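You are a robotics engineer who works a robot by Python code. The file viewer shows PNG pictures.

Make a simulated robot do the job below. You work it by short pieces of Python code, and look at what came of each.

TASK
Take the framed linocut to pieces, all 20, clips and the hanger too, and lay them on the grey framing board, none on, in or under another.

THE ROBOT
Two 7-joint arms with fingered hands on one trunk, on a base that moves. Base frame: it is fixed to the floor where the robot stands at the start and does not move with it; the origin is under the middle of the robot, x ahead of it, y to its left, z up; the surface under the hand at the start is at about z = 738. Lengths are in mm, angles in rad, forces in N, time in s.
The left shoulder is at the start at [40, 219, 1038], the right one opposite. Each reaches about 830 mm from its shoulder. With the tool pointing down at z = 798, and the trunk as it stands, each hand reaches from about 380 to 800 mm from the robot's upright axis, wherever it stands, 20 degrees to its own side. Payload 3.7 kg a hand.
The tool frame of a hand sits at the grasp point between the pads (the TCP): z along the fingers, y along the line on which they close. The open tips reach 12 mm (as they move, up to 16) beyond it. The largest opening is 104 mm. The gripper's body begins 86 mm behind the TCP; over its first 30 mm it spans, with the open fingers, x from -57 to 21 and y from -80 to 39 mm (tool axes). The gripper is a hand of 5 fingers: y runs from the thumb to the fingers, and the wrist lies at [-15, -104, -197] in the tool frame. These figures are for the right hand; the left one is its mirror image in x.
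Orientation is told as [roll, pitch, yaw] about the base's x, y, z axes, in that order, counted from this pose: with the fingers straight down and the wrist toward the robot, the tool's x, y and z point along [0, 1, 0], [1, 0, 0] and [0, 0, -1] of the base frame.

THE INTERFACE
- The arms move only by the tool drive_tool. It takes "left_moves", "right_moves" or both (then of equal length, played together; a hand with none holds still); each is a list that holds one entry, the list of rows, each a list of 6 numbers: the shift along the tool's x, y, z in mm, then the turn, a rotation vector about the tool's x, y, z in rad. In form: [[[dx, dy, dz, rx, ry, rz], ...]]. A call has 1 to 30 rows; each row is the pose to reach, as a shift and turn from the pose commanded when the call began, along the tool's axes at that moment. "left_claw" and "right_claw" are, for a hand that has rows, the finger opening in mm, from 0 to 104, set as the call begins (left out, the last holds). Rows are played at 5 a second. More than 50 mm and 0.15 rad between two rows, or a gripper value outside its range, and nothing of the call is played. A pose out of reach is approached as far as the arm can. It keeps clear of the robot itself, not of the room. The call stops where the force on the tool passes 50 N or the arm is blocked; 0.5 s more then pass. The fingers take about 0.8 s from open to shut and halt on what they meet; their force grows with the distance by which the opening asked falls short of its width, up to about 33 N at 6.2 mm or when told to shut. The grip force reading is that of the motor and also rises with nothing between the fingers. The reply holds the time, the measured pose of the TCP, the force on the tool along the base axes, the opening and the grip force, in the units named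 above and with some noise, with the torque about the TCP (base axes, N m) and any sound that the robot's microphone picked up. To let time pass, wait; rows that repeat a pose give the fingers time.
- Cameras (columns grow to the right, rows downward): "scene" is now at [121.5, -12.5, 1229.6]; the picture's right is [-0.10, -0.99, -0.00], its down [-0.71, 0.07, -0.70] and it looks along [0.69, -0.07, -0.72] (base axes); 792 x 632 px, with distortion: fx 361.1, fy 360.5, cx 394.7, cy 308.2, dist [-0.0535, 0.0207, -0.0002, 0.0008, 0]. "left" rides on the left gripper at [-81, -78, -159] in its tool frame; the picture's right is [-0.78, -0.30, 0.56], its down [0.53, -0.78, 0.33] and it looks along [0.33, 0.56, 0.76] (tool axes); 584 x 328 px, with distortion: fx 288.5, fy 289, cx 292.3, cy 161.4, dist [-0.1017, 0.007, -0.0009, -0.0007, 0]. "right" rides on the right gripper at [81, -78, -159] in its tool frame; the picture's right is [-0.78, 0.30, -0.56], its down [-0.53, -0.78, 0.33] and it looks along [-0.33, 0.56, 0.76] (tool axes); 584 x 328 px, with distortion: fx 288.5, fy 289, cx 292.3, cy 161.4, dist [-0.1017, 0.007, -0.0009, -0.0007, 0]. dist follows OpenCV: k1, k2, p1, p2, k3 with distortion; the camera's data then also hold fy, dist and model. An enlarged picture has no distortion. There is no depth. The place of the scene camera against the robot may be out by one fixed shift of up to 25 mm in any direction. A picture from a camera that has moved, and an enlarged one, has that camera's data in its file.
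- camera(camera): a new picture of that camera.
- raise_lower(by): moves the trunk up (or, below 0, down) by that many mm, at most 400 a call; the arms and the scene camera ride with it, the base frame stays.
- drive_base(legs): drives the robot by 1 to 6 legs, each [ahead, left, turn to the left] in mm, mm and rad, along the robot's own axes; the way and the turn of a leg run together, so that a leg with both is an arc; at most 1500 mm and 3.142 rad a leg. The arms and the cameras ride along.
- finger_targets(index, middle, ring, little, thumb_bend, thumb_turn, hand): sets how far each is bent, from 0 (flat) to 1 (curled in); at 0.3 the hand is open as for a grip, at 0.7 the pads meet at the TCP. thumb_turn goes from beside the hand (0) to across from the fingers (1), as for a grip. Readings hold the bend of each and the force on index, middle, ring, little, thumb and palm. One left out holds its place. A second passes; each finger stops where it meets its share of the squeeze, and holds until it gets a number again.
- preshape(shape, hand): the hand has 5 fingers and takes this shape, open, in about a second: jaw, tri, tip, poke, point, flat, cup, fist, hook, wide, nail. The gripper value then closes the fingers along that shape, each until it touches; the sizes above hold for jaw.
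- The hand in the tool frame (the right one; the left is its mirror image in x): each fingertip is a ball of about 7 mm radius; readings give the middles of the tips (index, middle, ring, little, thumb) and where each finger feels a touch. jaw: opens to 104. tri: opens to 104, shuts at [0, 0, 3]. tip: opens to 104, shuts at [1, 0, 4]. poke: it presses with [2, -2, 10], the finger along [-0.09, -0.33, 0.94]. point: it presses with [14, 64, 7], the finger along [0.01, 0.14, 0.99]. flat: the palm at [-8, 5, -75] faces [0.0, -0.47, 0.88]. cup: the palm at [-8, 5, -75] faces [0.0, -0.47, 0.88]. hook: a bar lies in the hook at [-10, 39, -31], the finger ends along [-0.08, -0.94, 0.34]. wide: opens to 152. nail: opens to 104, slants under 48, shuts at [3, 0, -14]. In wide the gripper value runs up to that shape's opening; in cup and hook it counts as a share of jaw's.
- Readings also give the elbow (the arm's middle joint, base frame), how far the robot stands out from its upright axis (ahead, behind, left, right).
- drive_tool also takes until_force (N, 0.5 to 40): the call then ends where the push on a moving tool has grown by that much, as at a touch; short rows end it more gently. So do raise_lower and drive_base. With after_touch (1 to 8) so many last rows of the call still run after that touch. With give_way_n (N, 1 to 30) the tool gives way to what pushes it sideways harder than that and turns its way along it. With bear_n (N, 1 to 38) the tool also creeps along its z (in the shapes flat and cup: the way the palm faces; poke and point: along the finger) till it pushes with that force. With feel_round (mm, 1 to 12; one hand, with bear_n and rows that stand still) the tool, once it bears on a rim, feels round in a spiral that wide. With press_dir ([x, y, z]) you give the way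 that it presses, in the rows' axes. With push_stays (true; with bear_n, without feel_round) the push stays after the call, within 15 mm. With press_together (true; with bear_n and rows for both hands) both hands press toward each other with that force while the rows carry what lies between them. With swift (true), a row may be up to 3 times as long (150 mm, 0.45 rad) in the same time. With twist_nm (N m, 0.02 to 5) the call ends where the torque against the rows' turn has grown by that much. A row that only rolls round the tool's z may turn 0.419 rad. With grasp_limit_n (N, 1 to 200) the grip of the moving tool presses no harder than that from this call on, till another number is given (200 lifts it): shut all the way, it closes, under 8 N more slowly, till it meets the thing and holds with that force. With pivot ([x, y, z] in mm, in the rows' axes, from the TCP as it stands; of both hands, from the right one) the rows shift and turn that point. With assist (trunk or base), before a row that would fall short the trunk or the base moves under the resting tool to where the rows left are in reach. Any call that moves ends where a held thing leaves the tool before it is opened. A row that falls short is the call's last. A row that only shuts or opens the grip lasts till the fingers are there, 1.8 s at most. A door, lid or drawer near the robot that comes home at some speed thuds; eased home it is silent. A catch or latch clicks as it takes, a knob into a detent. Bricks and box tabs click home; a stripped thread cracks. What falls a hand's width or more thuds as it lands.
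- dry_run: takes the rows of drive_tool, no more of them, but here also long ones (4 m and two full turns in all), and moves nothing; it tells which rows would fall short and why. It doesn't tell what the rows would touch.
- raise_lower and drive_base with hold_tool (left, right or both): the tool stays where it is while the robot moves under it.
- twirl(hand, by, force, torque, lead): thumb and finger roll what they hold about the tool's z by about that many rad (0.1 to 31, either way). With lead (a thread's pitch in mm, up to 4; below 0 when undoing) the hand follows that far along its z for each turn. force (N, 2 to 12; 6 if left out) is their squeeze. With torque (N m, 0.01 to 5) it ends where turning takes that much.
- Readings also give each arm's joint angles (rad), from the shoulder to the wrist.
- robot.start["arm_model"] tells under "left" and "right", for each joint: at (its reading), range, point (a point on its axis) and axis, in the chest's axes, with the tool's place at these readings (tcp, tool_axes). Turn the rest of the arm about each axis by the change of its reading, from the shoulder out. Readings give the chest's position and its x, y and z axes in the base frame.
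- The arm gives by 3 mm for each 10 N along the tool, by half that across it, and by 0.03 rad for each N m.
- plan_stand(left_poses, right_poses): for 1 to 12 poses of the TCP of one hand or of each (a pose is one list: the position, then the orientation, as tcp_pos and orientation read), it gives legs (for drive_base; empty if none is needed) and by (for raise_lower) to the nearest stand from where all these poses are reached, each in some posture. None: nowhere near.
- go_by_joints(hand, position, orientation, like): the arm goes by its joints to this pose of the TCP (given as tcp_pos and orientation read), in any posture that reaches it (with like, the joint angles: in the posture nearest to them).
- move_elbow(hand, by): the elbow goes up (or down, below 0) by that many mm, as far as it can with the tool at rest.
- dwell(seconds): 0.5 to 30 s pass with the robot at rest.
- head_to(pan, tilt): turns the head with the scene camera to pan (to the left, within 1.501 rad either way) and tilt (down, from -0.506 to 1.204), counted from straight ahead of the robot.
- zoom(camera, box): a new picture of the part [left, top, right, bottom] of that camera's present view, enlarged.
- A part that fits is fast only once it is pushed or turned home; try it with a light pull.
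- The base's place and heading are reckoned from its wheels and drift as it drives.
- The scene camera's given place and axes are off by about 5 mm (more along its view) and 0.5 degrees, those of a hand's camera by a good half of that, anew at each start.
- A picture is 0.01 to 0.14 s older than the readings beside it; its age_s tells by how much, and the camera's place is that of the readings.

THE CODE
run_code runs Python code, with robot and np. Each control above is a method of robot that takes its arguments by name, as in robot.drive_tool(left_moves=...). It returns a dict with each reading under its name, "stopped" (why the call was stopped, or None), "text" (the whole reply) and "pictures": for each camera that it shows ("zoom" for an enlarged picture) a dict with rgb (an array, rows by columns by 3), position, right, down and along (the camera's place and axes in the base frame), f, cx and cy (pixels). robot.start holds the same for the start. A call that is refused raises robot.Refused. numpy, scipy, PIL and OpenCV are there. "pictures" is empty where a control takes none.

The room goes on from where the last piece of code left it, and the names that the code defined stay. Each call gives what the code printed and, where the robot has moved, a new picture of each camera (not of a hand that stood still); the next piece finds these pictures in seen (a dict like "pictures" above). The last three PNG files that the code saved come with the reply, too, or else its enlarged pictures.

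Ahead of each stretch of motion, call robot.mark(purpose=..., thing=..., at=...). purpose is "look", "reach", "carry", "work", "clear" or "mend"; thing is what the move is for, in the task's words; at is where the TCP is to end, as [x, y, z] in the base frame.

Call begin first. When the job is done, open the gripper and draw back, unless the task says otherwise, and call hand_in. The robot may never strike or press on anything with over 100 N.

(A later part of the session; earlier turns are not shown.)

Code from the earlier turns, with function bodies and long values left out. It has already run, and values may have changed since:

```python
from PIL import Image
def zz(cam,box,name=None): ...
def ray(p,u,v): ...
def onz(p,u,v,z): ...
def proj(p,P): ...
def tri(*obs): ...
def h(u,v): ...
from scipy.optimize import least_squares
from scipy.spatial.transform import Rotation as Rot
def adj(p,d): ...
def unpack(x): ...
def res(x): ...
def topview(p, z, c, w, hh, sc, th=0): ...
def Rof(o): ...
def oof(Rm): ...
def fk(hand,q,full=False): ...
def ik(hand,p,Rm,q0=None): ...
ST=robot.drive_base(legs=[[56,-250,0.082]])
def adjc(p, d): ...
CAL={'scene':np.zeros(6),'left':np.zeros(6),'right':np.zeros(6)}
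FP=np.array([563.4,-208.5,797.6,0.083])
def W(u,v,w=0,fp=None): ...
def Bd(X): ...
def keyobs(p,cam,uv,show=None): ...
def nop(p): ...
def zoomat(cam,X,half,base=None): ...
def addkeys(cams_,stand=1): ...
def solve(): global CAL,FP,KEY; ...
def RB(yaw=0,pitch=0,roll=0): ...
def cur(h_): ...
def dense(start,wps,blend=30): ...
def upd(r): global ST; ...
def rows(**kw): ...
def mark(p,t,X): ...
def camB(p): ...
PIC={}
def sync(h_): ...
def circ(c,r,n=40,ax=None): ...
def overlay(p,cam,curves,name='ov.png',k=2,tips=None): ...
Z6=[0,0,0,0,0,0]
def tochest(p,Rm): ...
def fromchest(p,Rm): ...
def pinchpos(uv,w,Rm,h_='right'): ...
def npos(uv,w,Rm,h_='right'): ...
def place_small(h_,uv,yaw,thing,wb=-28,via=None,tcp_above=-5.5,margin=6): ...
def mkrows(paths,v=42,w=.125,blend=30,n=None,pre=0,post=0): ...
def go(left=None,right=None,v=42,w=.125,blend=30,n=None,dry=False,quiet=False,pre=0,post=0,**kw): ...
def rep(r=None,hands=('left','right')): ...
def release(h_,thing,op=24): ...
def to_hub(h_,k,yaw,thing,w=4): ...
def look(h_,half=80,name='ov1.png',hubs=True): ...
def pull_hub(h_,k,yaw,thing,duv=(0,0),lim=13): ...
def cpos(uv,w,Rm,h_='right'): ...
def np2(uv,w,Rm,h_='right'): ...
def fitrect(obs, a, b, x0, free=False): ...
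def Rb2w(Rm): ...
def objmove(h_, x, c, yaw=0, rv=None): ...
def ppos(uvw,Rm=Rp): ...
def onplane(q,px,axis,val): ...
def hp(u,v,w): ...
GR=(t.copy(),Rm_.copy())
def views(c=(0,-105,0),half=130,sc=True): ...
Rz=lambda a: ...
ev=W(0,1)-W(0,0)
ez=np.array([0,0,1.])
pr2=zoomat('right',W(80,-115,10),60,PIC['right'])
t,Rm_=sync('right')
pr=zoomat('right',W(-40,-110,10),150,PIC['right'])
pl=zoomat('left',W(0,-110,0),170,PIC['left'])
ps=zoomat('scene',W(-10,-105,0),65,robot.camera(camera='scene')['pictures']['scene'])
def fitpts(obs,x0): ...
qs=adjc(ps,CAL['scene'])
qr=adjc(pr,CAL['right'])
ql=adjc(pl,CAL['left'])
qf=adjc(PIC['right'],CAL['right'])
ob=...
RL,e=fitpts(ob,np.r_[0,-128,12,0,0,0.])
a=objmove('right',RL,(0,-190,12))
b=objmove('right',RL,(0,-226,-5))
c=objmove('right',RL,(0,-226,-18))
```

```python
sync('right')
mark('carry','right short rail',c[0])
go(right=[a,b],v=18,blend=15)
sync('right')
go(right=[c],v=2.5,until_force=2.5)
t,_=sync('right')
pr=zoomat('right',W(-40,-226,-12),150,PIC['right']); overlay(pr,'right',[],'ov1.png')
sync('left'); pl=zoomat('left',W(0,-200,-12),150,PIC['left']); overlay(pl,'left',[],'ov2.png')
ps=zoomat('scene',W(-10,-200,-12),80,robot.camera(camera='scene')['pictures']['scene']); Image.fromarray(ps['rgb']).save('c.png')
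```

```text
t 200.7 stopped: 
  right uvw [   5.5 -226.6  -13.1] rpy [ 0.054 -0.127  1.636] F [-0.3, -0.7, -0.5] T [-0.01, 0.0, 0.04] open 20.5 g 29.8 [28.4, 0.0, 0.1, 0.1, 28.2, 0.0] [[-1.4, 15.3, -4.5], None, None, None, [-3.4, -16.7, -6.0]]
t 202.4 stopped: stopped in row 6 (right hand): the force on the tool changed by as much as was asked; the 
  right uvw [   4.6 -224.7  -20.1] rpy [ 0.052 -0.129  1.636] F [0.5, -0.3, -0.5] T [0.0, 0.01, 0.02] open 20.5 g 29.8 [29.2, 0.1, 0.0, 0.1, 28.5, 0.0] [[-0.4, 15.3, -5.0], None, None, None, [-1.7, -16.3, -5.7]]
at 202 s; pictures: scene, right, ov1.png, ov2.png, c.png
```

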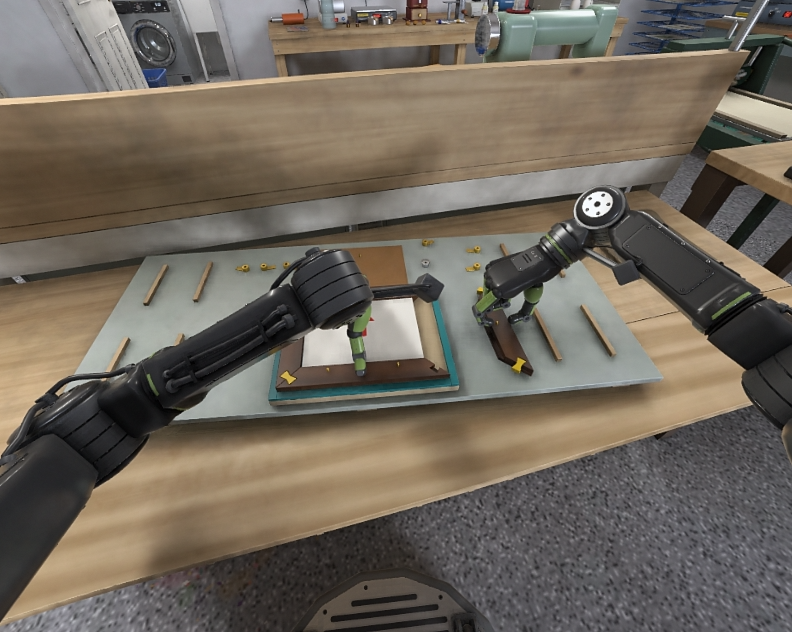

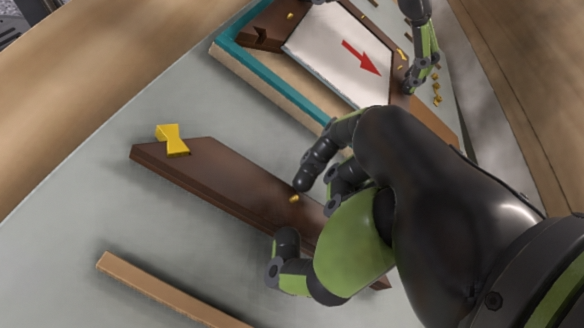

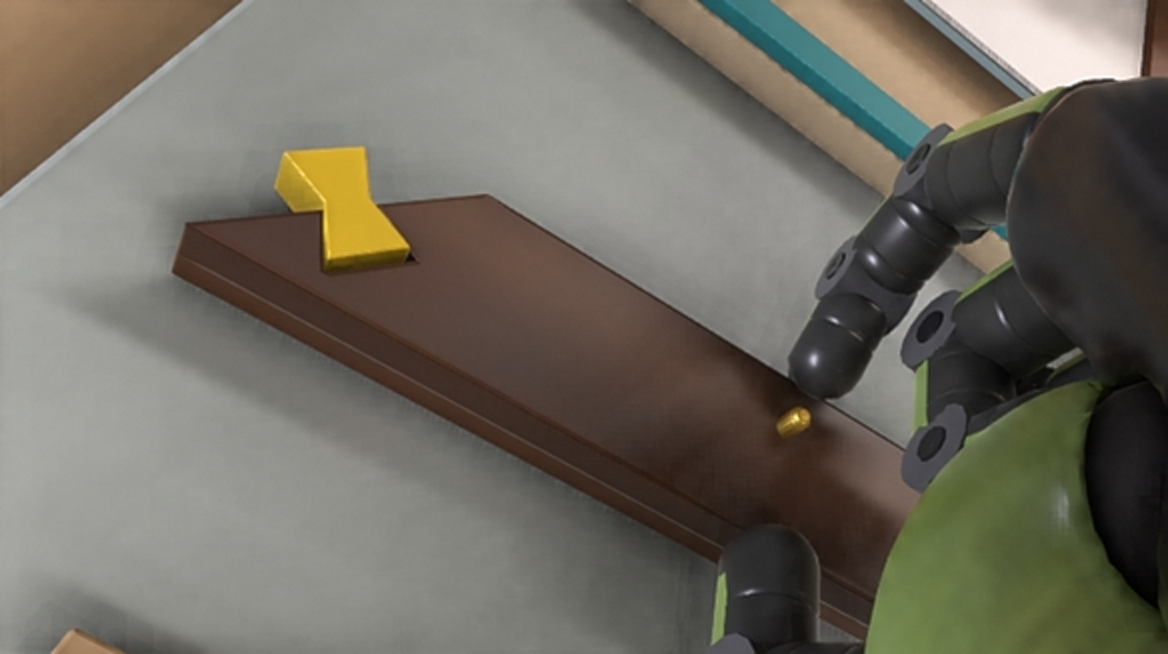

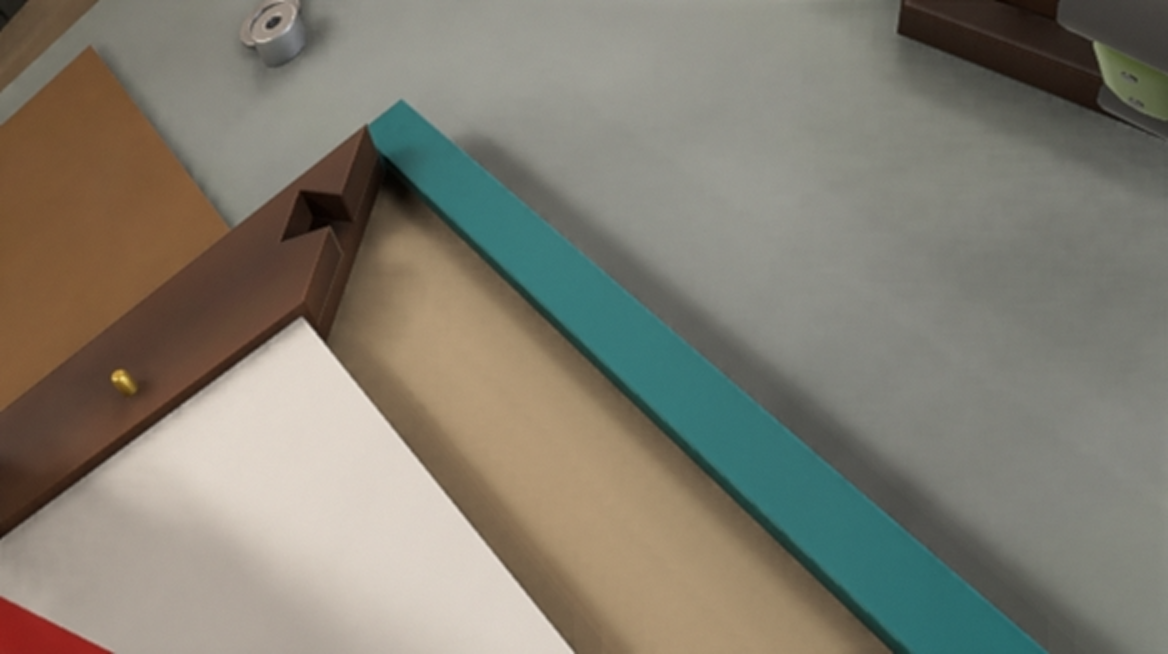

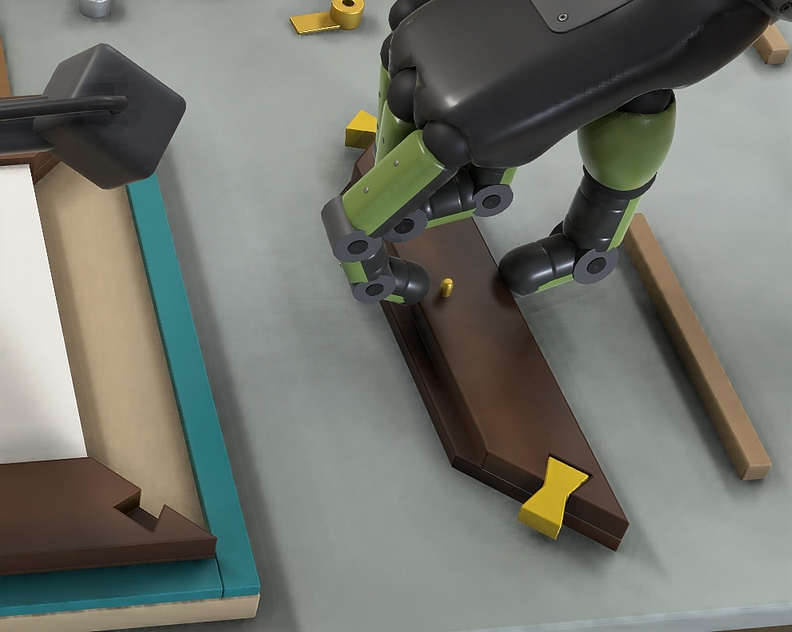

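```python
release('right','right short rail',op=42)
t,_=sync('right')
p1=zoomat('right',W(-45,-89,-6),40,PIC['right']); overlay(p1,'right',[],'ov1.png')
p2=zoomat('right',W(20,-89,-6),40,PIC['right']); overlay(p2,'right',[],'ov2.png')
pr=zoomat('right',W(-75,-222,-12),70,PIC['right']); overlay(pr,'right',[],'ov3.png')
```

```text
at 204 s; pictures: scene, right, ov1.png, ov2.png, ov3.png
```

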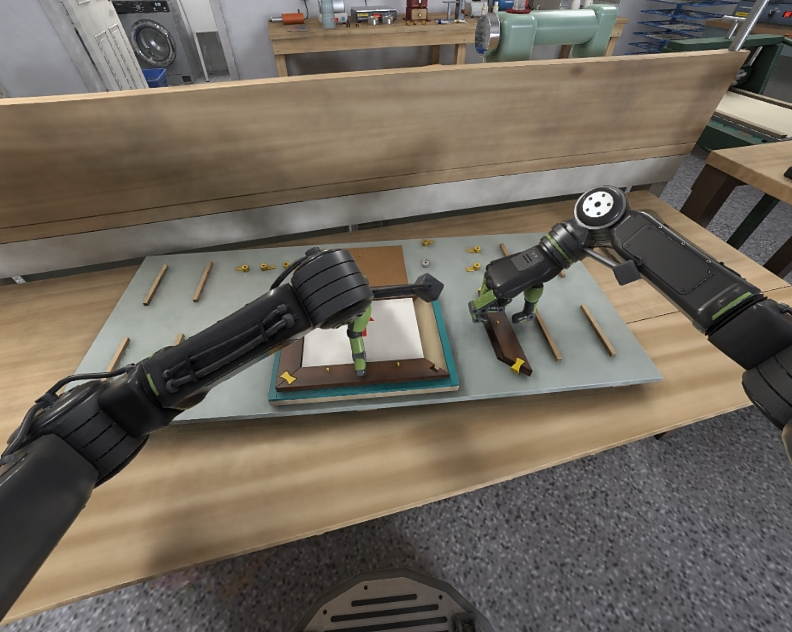

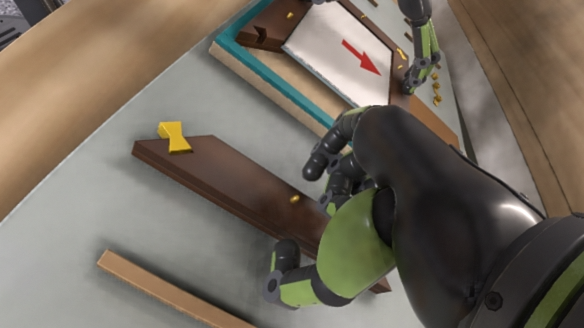

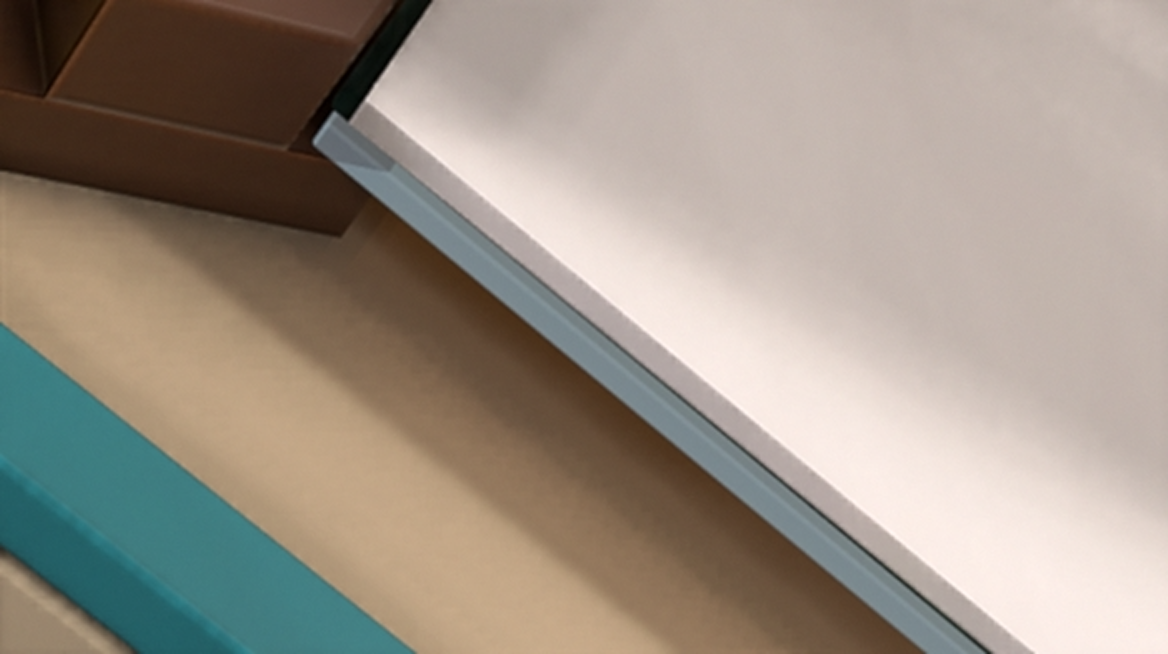

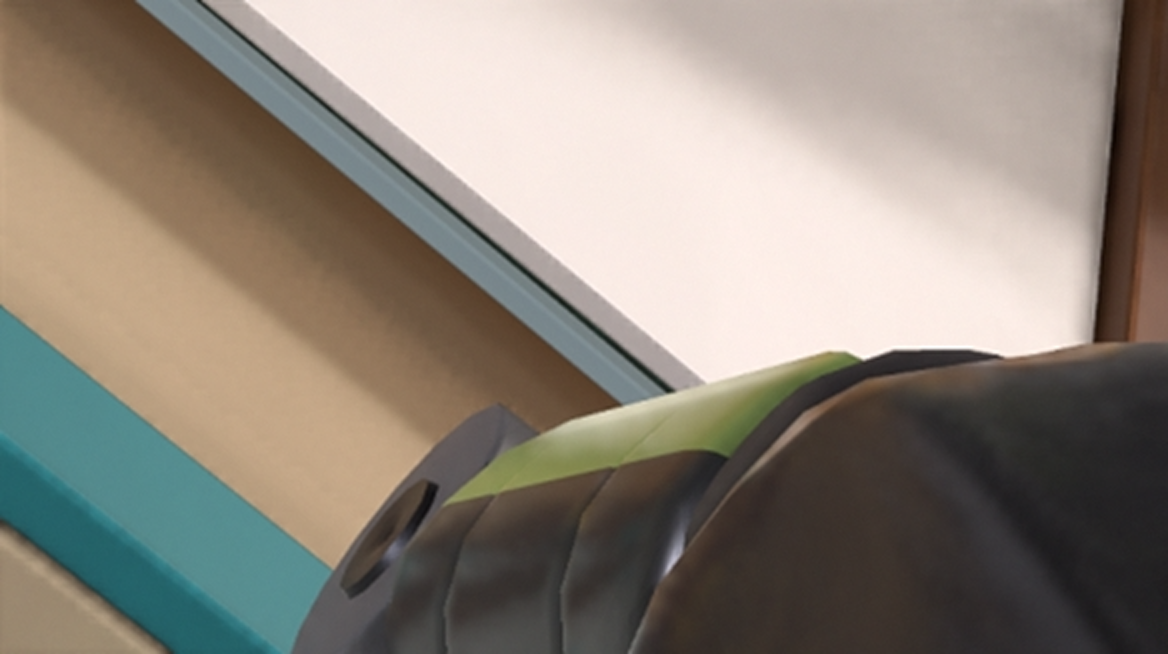

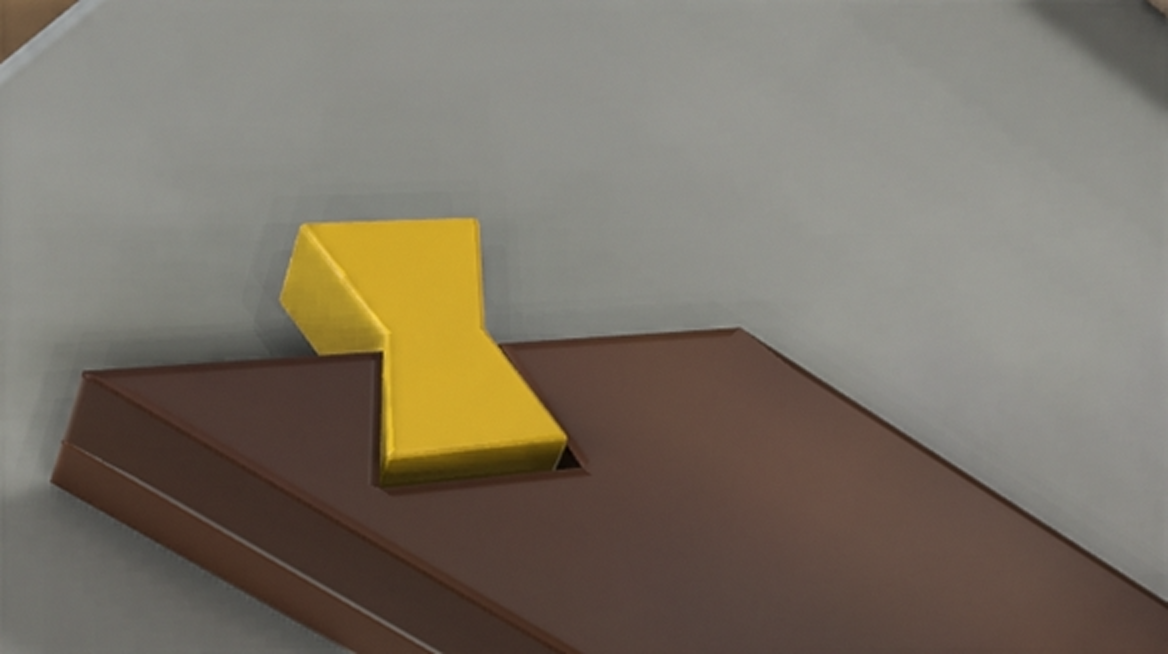

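```python
qr=adjc(pr,CAL['right']); qf=adjc(PIC['right'],CAL['right'])
A=onplane(qr,h(84,375),2,-12);B=onplane(qr,h(739,329),2,-12);Cc=onplane(qf,(391,292),2,-12)
print(A,B,Cc,np.linalg.norm(A-B),np.linalg.norm(A-Cc))
k1=onplane(qr,h(303,225),2,-14.3);k2=onplane(qr,h(477,219),2,-14.3);print(k1,k2,np.linalg.norm(k1-k2),onplane(qr,h(280,299),1,k1[1]-1))
print([onplane(qr,h(*p),2,z) for p,z in(((388,333),-11.7),((484,330),-11.7),((389,458),-9),((567,436),-9))])
ps=zoomat('scene',W(-80,-222,-12),35,robot.camera(camera='scene')['pictures']['scene']); Image.fromarray(ps['rgb']).save('c.png')
q1=adjc(p1,CAL['right'])
c0=onplane(q1,h(350,40),2,0);print(c0,[onplane(q1,h(*p),1,c0[1]+d) for p,d in(((290,148),0),((369,102),1),((352,122),1),((334,113),-.3),((314,142),-.3))])
```

```text
[ -98.44  -247.433  -12.   ] [ -67.694 -213.973  -12.   ] [  94.874 -240.752  -12.   ] 45.44082545378181 193.4295180642652
[ -95.952 -226.744  -14.3  ] [ -87.587 -217.615  -14.3  ] 12.381698108880034 [ -95.211 -227.744  -22.26 ]
[array([ -86.442, -232.206,  -11.7  ]), array([ -81.759, -227.494,  -11.7  ]), array([ -80.694, -242.293,   -9.   ]), array([ -72.63 , -233.024,   -9.   ])]
[-67.588 -90.294   0.   ] [array([-66.79 , -90.294,  -8.478]), array([-64.471, -89.294,  -2.98 ]), array([-64.605, -89.294,  -4.818]), array([-65.821, -90.594,  -4.406]), array([-65.792, -90.594,  -6.879])]
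at 204 s; pictures: c.png
```

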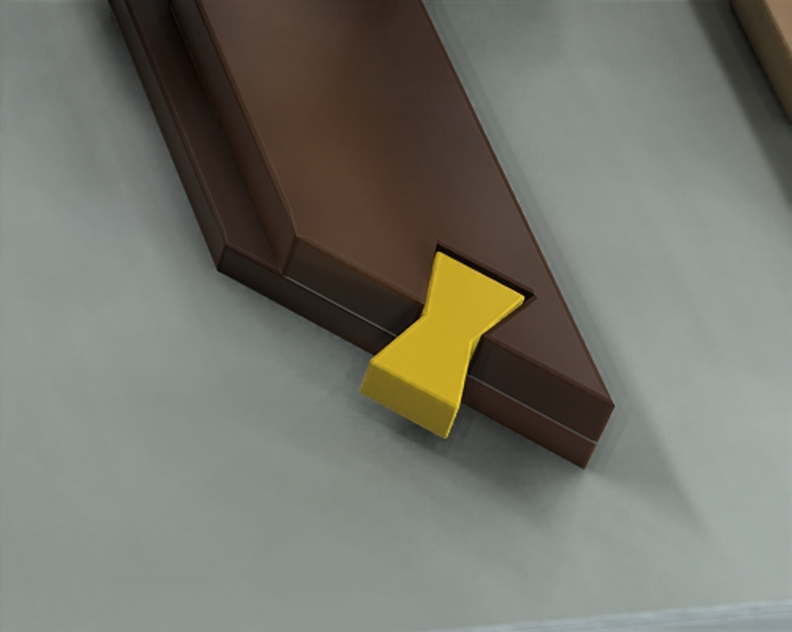

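```python
bias=np.array([2.8,.8]); A2=A[:2]+bias; B2=B[:2]+bias; C2=Cc[:2]+bias
fd=(B2-A2)/np.linalg.norm(B2-A2); nn=np.array([-fd[1],fd[0]])
ke=(k1[:2]+k2[:2])/2+bias; KP=ke-nn*((ke-A2)@nn-9.5); print(KP)
Rk=RB(.88,-.05); t,_=sync('right')
mark('reach','near right key',np2(KP,-21,Rk))
go(right=[(t+[0,0,32],None),(np2(KP,10,Rk),Rk),(np2(KP,-6,Rk),Rk)],v=28,blend=20,right_claw=42)
sync('right')
t,Rm_=sync('right'); print(Bd(t+Rm_@np.array([3.1,-.8,-5.8])))
p=zoomat('right',t+[0,0,0],80,PIC['right']); overlay(p,'right',[circ(W(*KP,-14),1),np.array([W(*A2,-12),W(*B2,-12)])],'ov1.png',tips='right')
```

```text
[ -86.999 -223.189]
t 206.6 stopped: 
  right uvw [ -85.2 -223.4  -13.4] rpy [ 0.    -0.047  0.873] F [-1.1, 1.1, 0.3] T [-0.04, 0.0, -0.01] open 42.3 g 0.1 [0.1, 0.1, 0.0, 0.0, 0.0, 0.1] 
[ -89.275 -223.041   -4.739]
at 207 s; pictures: scene, right, ov1.png
```

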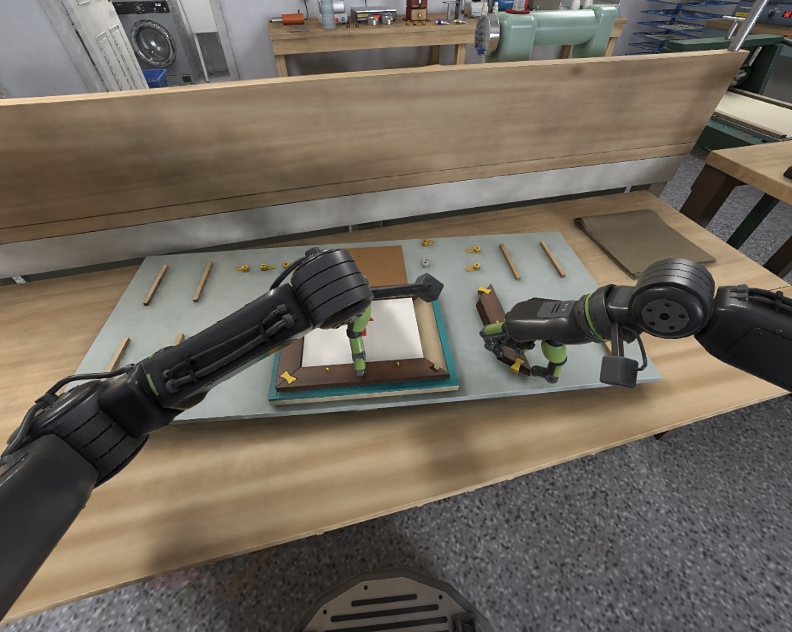

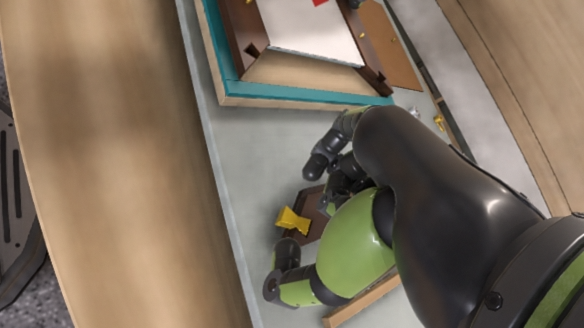

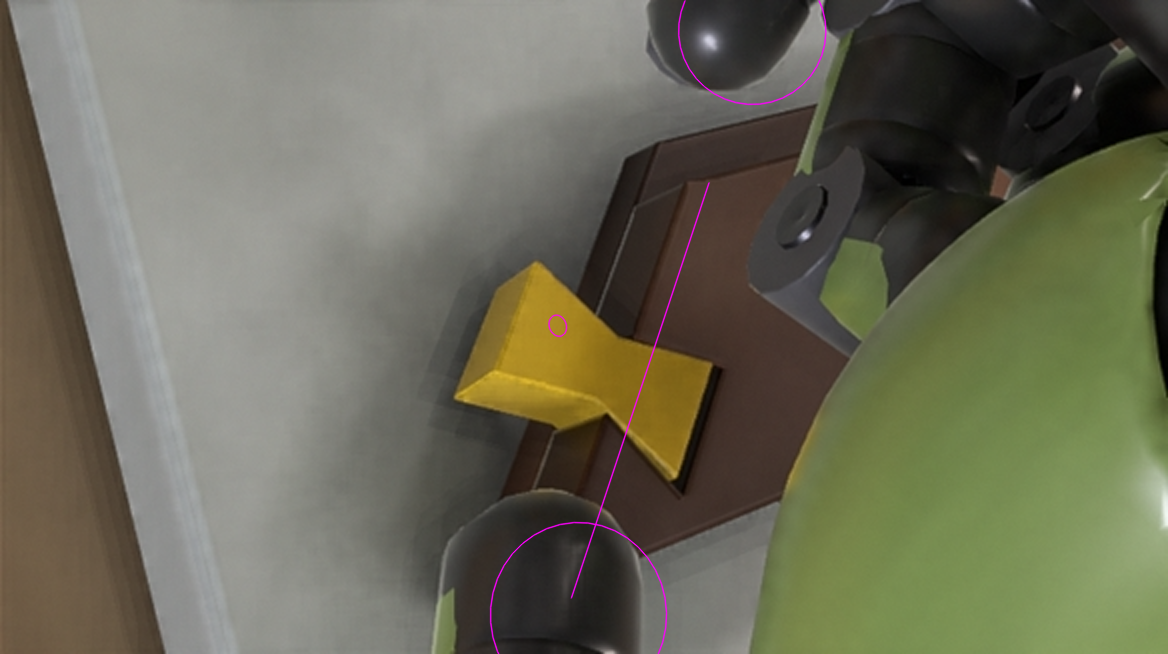

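```python
sync('right')
go(right=[(np2(KP,-20.5,Rk),Rk)],v=4,right_claw=22,until_force=2)
t,Rm_=sync('right'); print(Bd(t+Rm_@np.array([3.1,-.8,-5.8])))
p=zoomat('right',t+[0,0,5],70,PIC['right']); overlay(p,'right',[],'ov1.png')
mark('work','near right key',t+[0,0,15])
rows(right_moves=[[Z6]],right_claw=0,grasp_limit_n=8)
t,Rm_=sync('right')
p=zoomat('right',t+[0,0,5],70,PIC['right']); overlay(p,'right',[],'ov2.png')
if ST['right_opening']>2.5:
    go(right=[(t+[0,0,14],None)],v=3,until_force=4)
t,Rm_=sync('right')
p=zoomat('right',t+[0,0,0],90,PIC['right']); overlay(p,'right',[],'ov3.png')
```

```text
t 208.5 stopped: stopped in row 4 (right hand): the force on the tool changed by as much as was asked; the 
  right uvw [ -82.9 -222.7  -29.2] rpy [-0.001 -0.045  0.881] F [-0.2, 0.3, 0.2] T [0.0, 0.02, 0.0] open 23.8 g 0.1 [0.1, 0.0, 0.0, 0.0, 0.1, 0.0] 
[ -86.544 -222.448  -20.797]
t 210.0 stopped: 
  right uvw [ -82.7 -222.8  -29. ] rpy [-0.001 -0.047  0.881] F [0.3, -0.8, 0.2] T [0.01, 0.0, -0.01] open 7.6 g 8.0 [6.6, 0.0, 0.0, 0.0, 6.6, 0.0] [[2.8, 4.7, -12.4], None, None, None, [2.7, -8.3, -13.0]]
  > right_mean force: [0.27, 0.07, -0.15]
t 211.4 stopped: 
  right uvw [ -82.  -224.3  -14.9] rpy [-0.001 -0.047  0.881] F [-0.1, 0.2, 0.2] T [-0.02, 0.0, -0.01] open 7.4 g 8.2 [6.8, 0.0, 0.1, 0.0, 6.8, 0.0] [[3.6, 5.4, -11.2], None, None, None, [2.5, -7.3, -12.5]]
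at 211 s; pictures: scene, right, ov1.png, ov2.png, ov3.png
```

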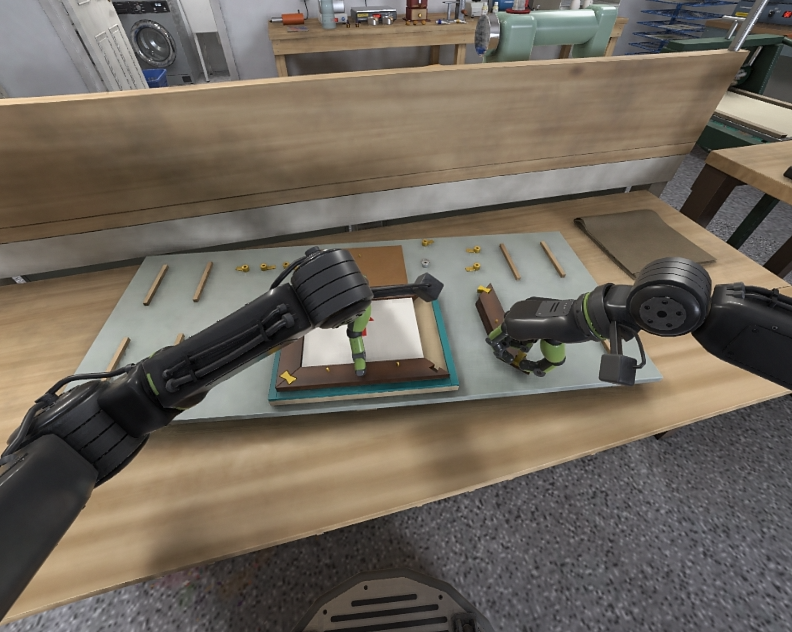

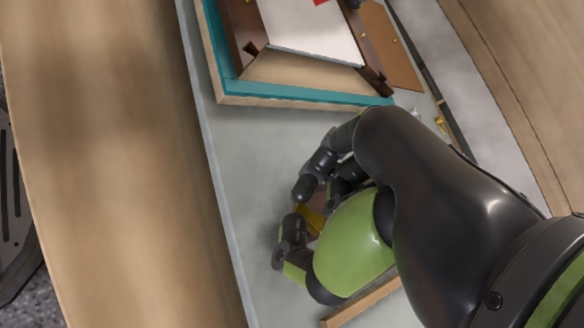

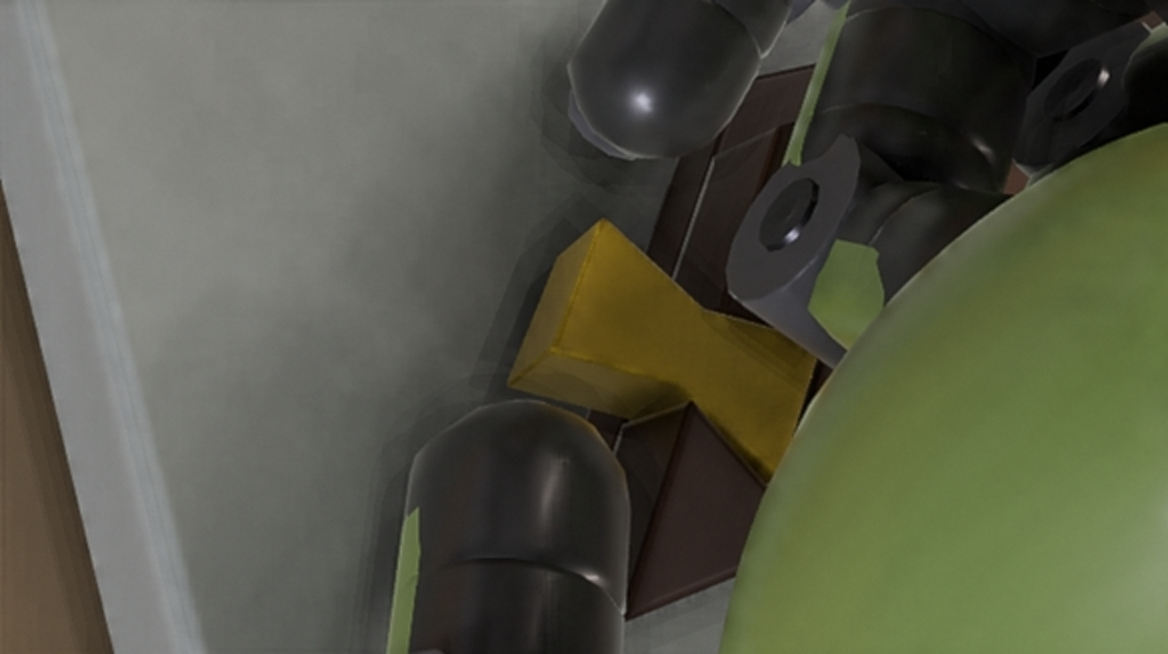

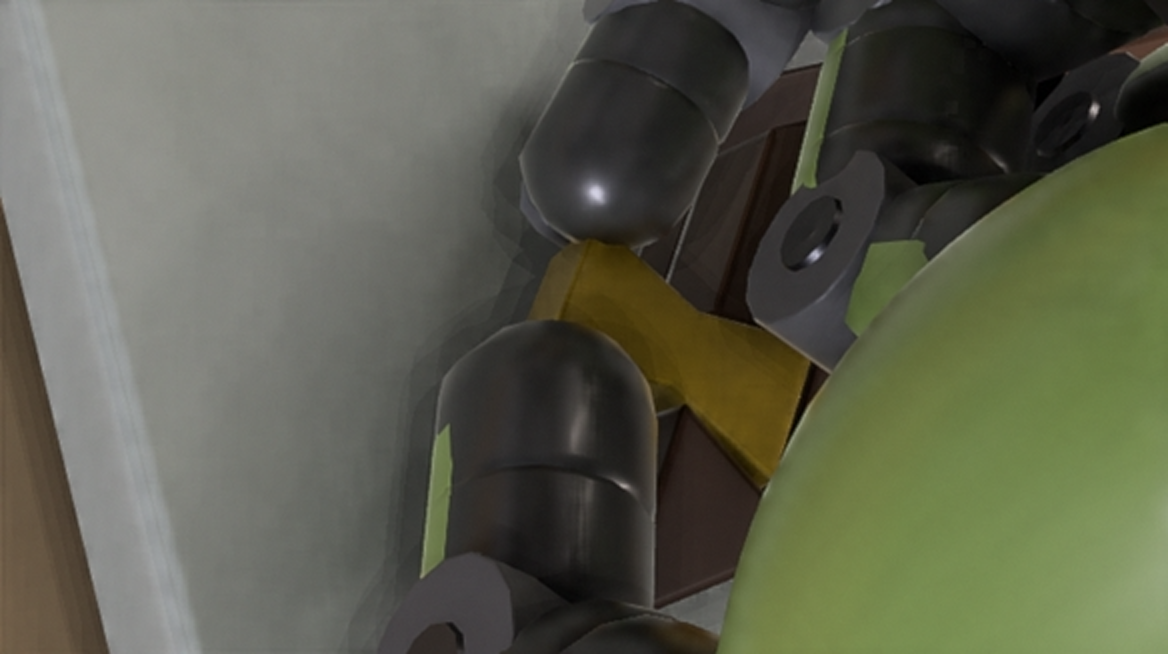

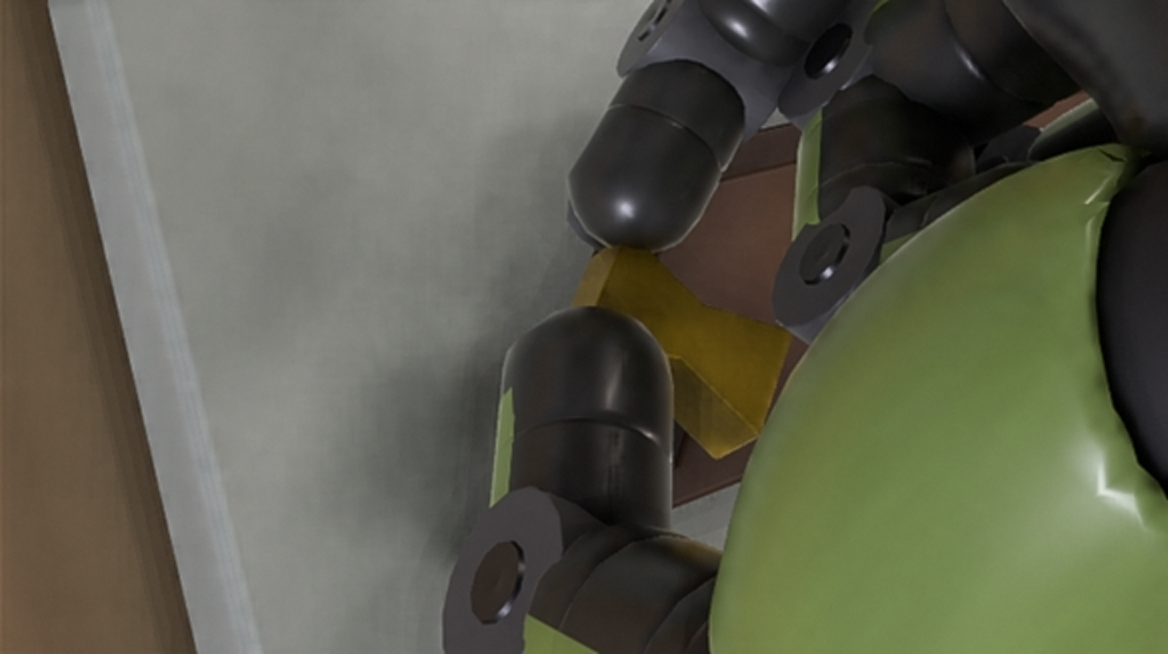

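```python
def place2(h_,uv,Rm,thing,wb=-27,margin=8,lift=18,f=1.5,hv=12):
    t,_=sync(h_)
    mark('carry',thing,np2(uv,wb,Rm,h_))
    go(**{h_:[(t+[0,0,lift],None),(np2(uv,hv,Rm,h_),Rm),(np2(uv,wb+margin,Rm,h_),Rm)]},blend=25,v=36)
    sync(h_)
    go(**{h_:[(np2(uv,wb-6,Rm,h_),Rm)]},v=2.5,until_force=f)
    t,Rm_=sync(h_); print('down at',Bd(t+Rm_@np.array([3.1 if h_=='right' else -3.1,-.8,-5.8])))
place2('right',(205,-176),RB(0,-.05),'near right key')
release('right','near right key',op=22)
t,_=sync('right'); p=zoomat('right',t+[0,0,0],90,PIC['right']); overlay(p,'right',[],'ov1.png')
ps=zoomat('scene',W(80,-222,-12),35,robot.camera(camera='scene')['pictures']['scene']); Image.fromarray(ps['rgb']).save('c.png')
```

```text
t 214.6 stopped: 
  right uvw [ 206.7 -178.4  -27. ] rpy [ 0.002 -0.05   0.003] F [-0.2, 0.1, 0.1] T [-0.01, 0.02, 0.02] open 7.3 g 7.8 [6.7, 0.1, 0.0, 0.0, 6.5, 0.0] [[2.4, 4.9, -12.1], None, None, None, [2.7, -8.0, -13.4]]
t 216.2 stopped: stopped in row 5 (right hand): the force on the tool changed by as much as was asked; the 
  right uvw [ 207.8 -180.1  -33.2] rpy [-0.001 -0.048 -0.003] F [0.5, -1.2, 0.5] T [0.02, 0.0, -0.02] open 7.6 g 8.0 [8.0, 0.1, 0.0, 0.0, 8.0, 0.0] [[1.5, 5.1, -12.4], None, None, None, [2.6, -8.1, -13.3]]
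down at [ 205.288 -176.594  -25.988]
at 217 s; pictures: scene, right, ov1.png, c.png
```

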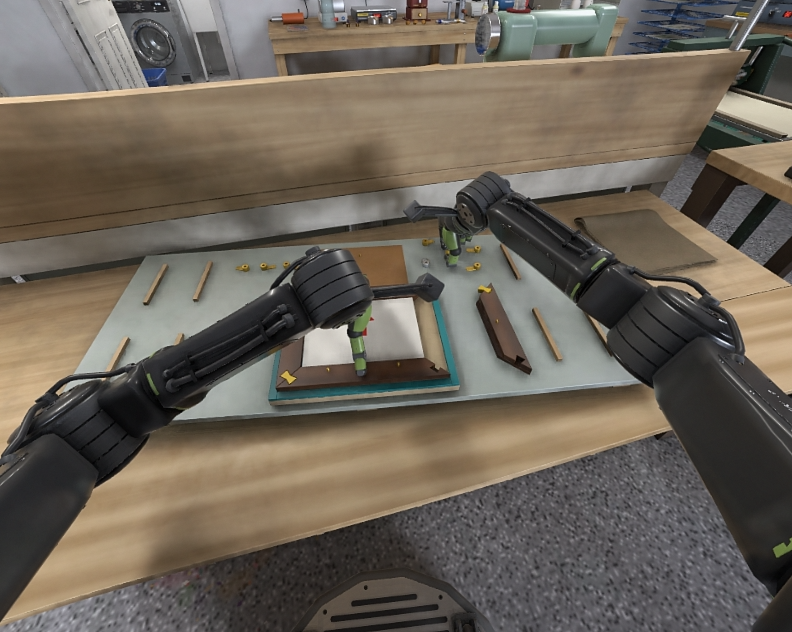

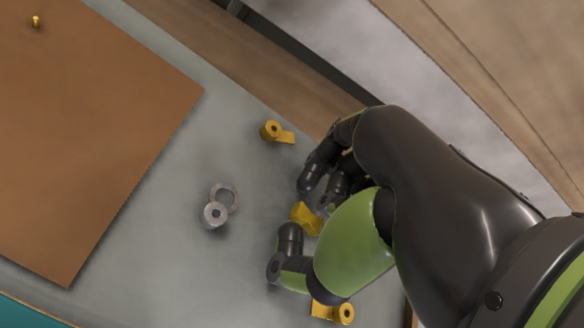

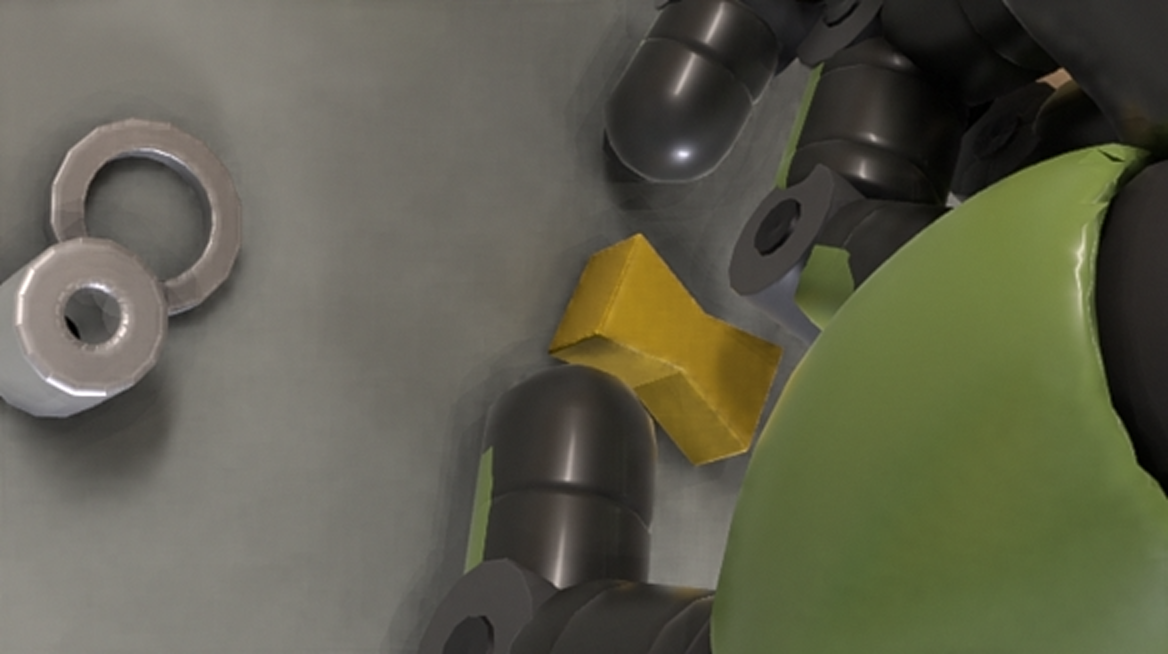

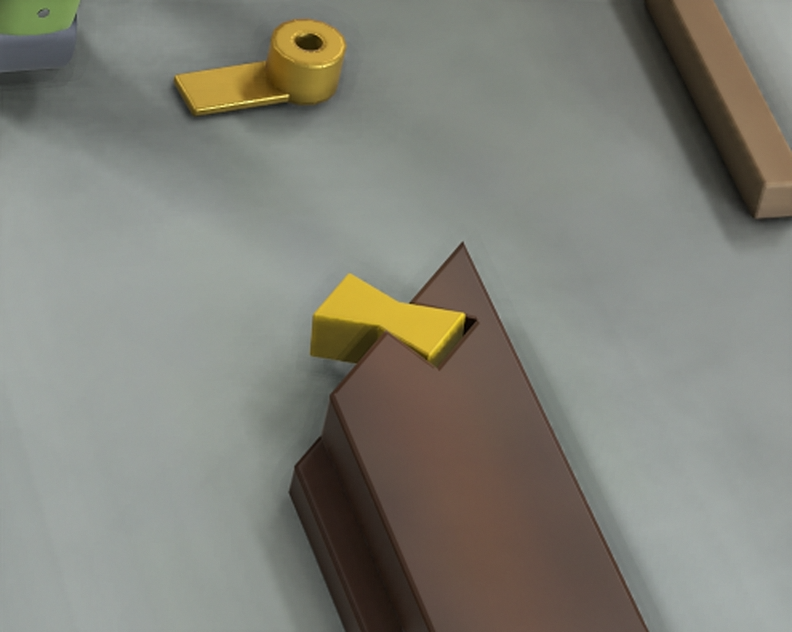

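```python
qs=adjc(ps,CAL['scene'])
def keypinch(q,tip,inner,ka,kb,d=9.3,bias=(0,0),wt=-12):
    A=onplane(q,tip,2,wt)[:2]+bias;B=onplane(q,inner,2,wt)[:2]+bias
    ke=(onplane(q,ka,2,wt-2.3)[:2]+onplane(q,kb,2,wt-2.3)[:2])/2+bias
    fd=(B-A)/np.linalg.norm(B-A); nn=np.array([-fd[1],fd[0]]); nn*=np.sign((ke-A)@nn)
    print('face',A,B,'len',np.linalg.norm(B-A),'dir',np.arctan2(fd[1],fd[0]),'key end',ke,(ke-A)@nn)
    return ke-nn*((ke-A)@nn-d),A,B
KP,A2,B2=keypinch(qs,(463,243),(332,396),(350,274),(313,316))
Rk=RB(-.70,-.05); t,_=sync('right')
mark('reach','far right key',np2(KP,-21,Rk))
go(right=[(t+[0,0,38],None),(np2(KP,12,Rk),Rk),(np2(KP,-5,Rk),Rk)],v=28,blend=20)
t,Rm_=sync('right'); print(Bd(t+Rm_@np.array([3.1,-.8,-5.8])),ST['right_joint angles'])
pr=zoomat('right',t+[0,0,0],80,PIC['right']); overlay(pr,'right',[circ(W(*KP,-14),1),np.array([W(*A2,-12),W(*B2,-12)])],'ov1.png',tips='right')
```

```text
face [  97.908 -238.183] [  65.019 -207.746] len 44.81187326644867 dir 2.3948941583199277 key end [  90.232 -214.74 ] 11.992259319600702
t 220.2 stopped: 
  right uvw [  88.2 -219.9  -12.7] rpy [ 0.004 -0.056 -0.703] F [-0.6, 0.3, 0.5] T [0.0, 0.0, -0.02] open 22.9 g 0.1 [0.1, 0.0, 0.0, 0.1, 0.0, 0.0] 
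[  88.552 -217.036   -4.356] [1.098, 0.548, -1.084, 1.585, 0.449, -1.745, 1.45]
at 220 s; pictures: scene, right, ov1.png
```

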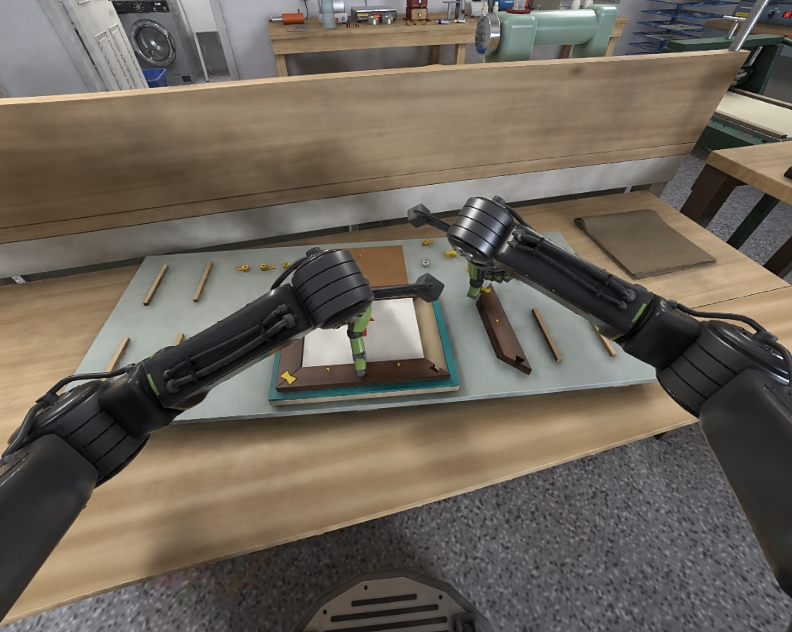

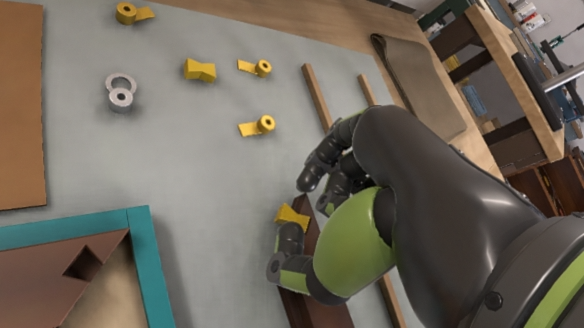

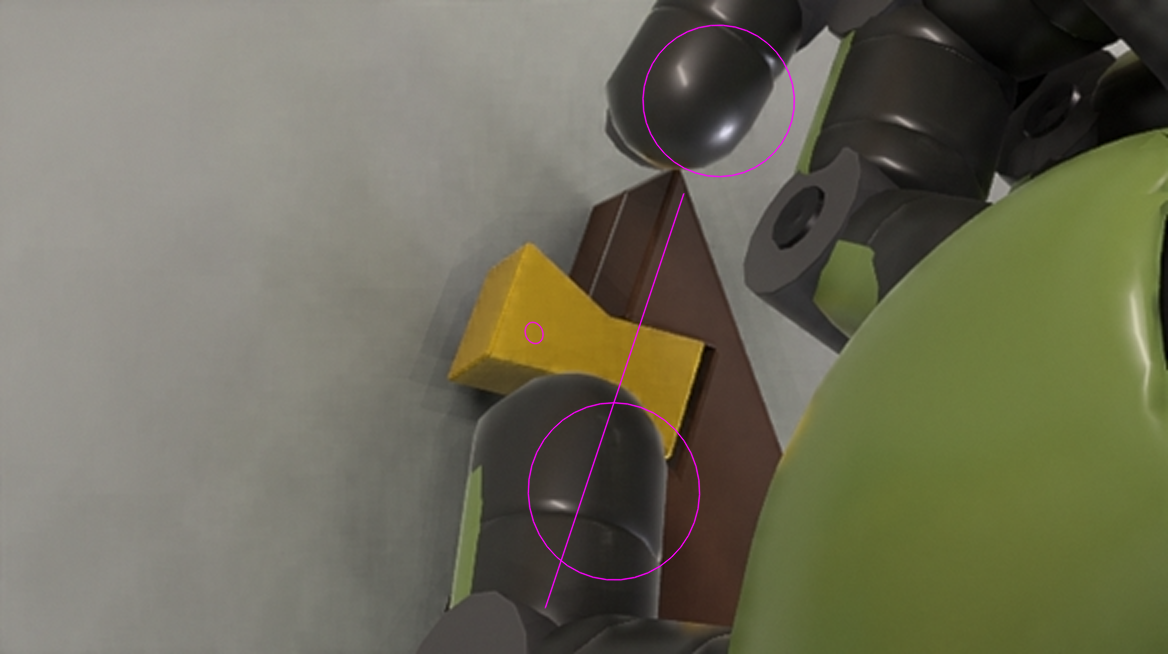

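```python
def tooluv(Rm,x,y): 
    d=Rm@np.array([x,y,0]); return (Bd(FP[:3]+d))[:2]
def pick_key(h_,KP,Rk,thing,w=-20.7):
    sync(h_); s=3.1 if h_=='right' else -3.1
    go(**{h_:[(np2(KP,w,Rk,h_),Rk)]},v=4,until_force=3)
    t,Rm_=sync(h_); b=Bd(t+Rm_@np.array([s,-.8,-5.8])); print(b)
    if b[2]>w+2.5: print('TOO HIGH'); return False
    mark('work',thing,t+[0,0,15])
    rows(**{h_+'_moves':[[Z6]],h_+'_claw':0},grasp_limit_n=8)
    if ST[h_+'_opening']<3: print('NO GRIP'); return False
    t,_=sync(h_)
    r=go(**{h_:[(t+[0,0,14],None)]},v=3,until_force=4)
    t,_=sync(h_); p=zoomat(h_,t+[0,0,0],90,PIC[h_]); overlay(p,h_,[],'ov1.png')
    return not r['stopped'] and ST[h_+'_opening']>3
KP=KP+tooluv(Rk,-1.0,1.5)
ok=pick_key('right',KP,Rk,'far right key'); print(ok)
if ok:
    place2('right',(143,-170),RB(0.3,-.05),'far right key',lift=10,hv=3)
    release('right','far right key',op=22)
t,_=sync('right'); p=zoomat('right',t+[0,0,0],90,PIC['right']); overlay(p,'right',[],'ov2.png')
```

```text
t 221.8 stopped: 
  right uvw [  88.1 -221.1  -30.2] rpy [-0.001 -0.047 -0.702] F [0.2, 0.8, 0.7] T [0.0, -0.03, 0.02] open 22.9 g 0.0 [0.1, 0.0, 0.1, 0.0, 0.3, 0.0] 
[  87.864 -217.021  -22.084]
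t 223.2 stopped: 
  right uvw [  88.1 -221.3  -30.1] rpy [-0.001 -0.047 -0.702] F [-0.4, -0.4, 1.3] T [0.0, 0.01, -0.02] open 8.1 g 3.5 [4.5, 0.1, 0.0, 0.1, 4.6, 0.0] [[3.4, 5.8, -13.9], None, None, None, [4.6, -7.8, -15.0]]
  > right_mean force: [0.2, -0.03, -0.07]
t 224.6 stopped: 
  right uvw [  87.3 -221.7  -17.8] rpy [-0.001 -0.047 -0.702] F [0.0, 0.1, 0.2] T [0.02, -0.01, 0.01] open 7.7 g 3.7 [3.4, 0.1, 0.1, 0.0, 3.4, 0.0] [[3.8, 4.7, -15.0], None, None, None, [3.8, -7.5, -14.5]]
True
t 227.4 stopped: 
  right uvw [ 146.  -171.9  -26. ] rpy [ 0.003 -0.045  0.308] F [0.2, 0.5, 0.4] T [-0.03, 0.0, 0.0] open 7.7 g 3.8 [3.5, 0.0, 0.1, 0.0, 3.4, 0.0] [[3.3, 5.1, -13.5], None, None, None, [4.1, -8.3, -15.0]]
t 229.1 stopped: stopped in row 6 (right hand): the force on the tool changed by as much as was asked; the 
  right uvw [ 145.6 -173.6  -34.5] rpy [ 0.001 -0.054  0.297] F [0.6, 0.5, -0.3] T [0.02, 0.01, 0.03] open 8.7 g 3.3 [3.5, 0.1, 0.0, 0.0, 3.5, 0.1] [[3.7, 5.8, -14.0], None, None, None, [4.4, -7.3, -13.2]]
down at [ 142.667 -169.804  -26.473]
at 230 s; pictures: scene, right, ov1.png, ov2.png
```

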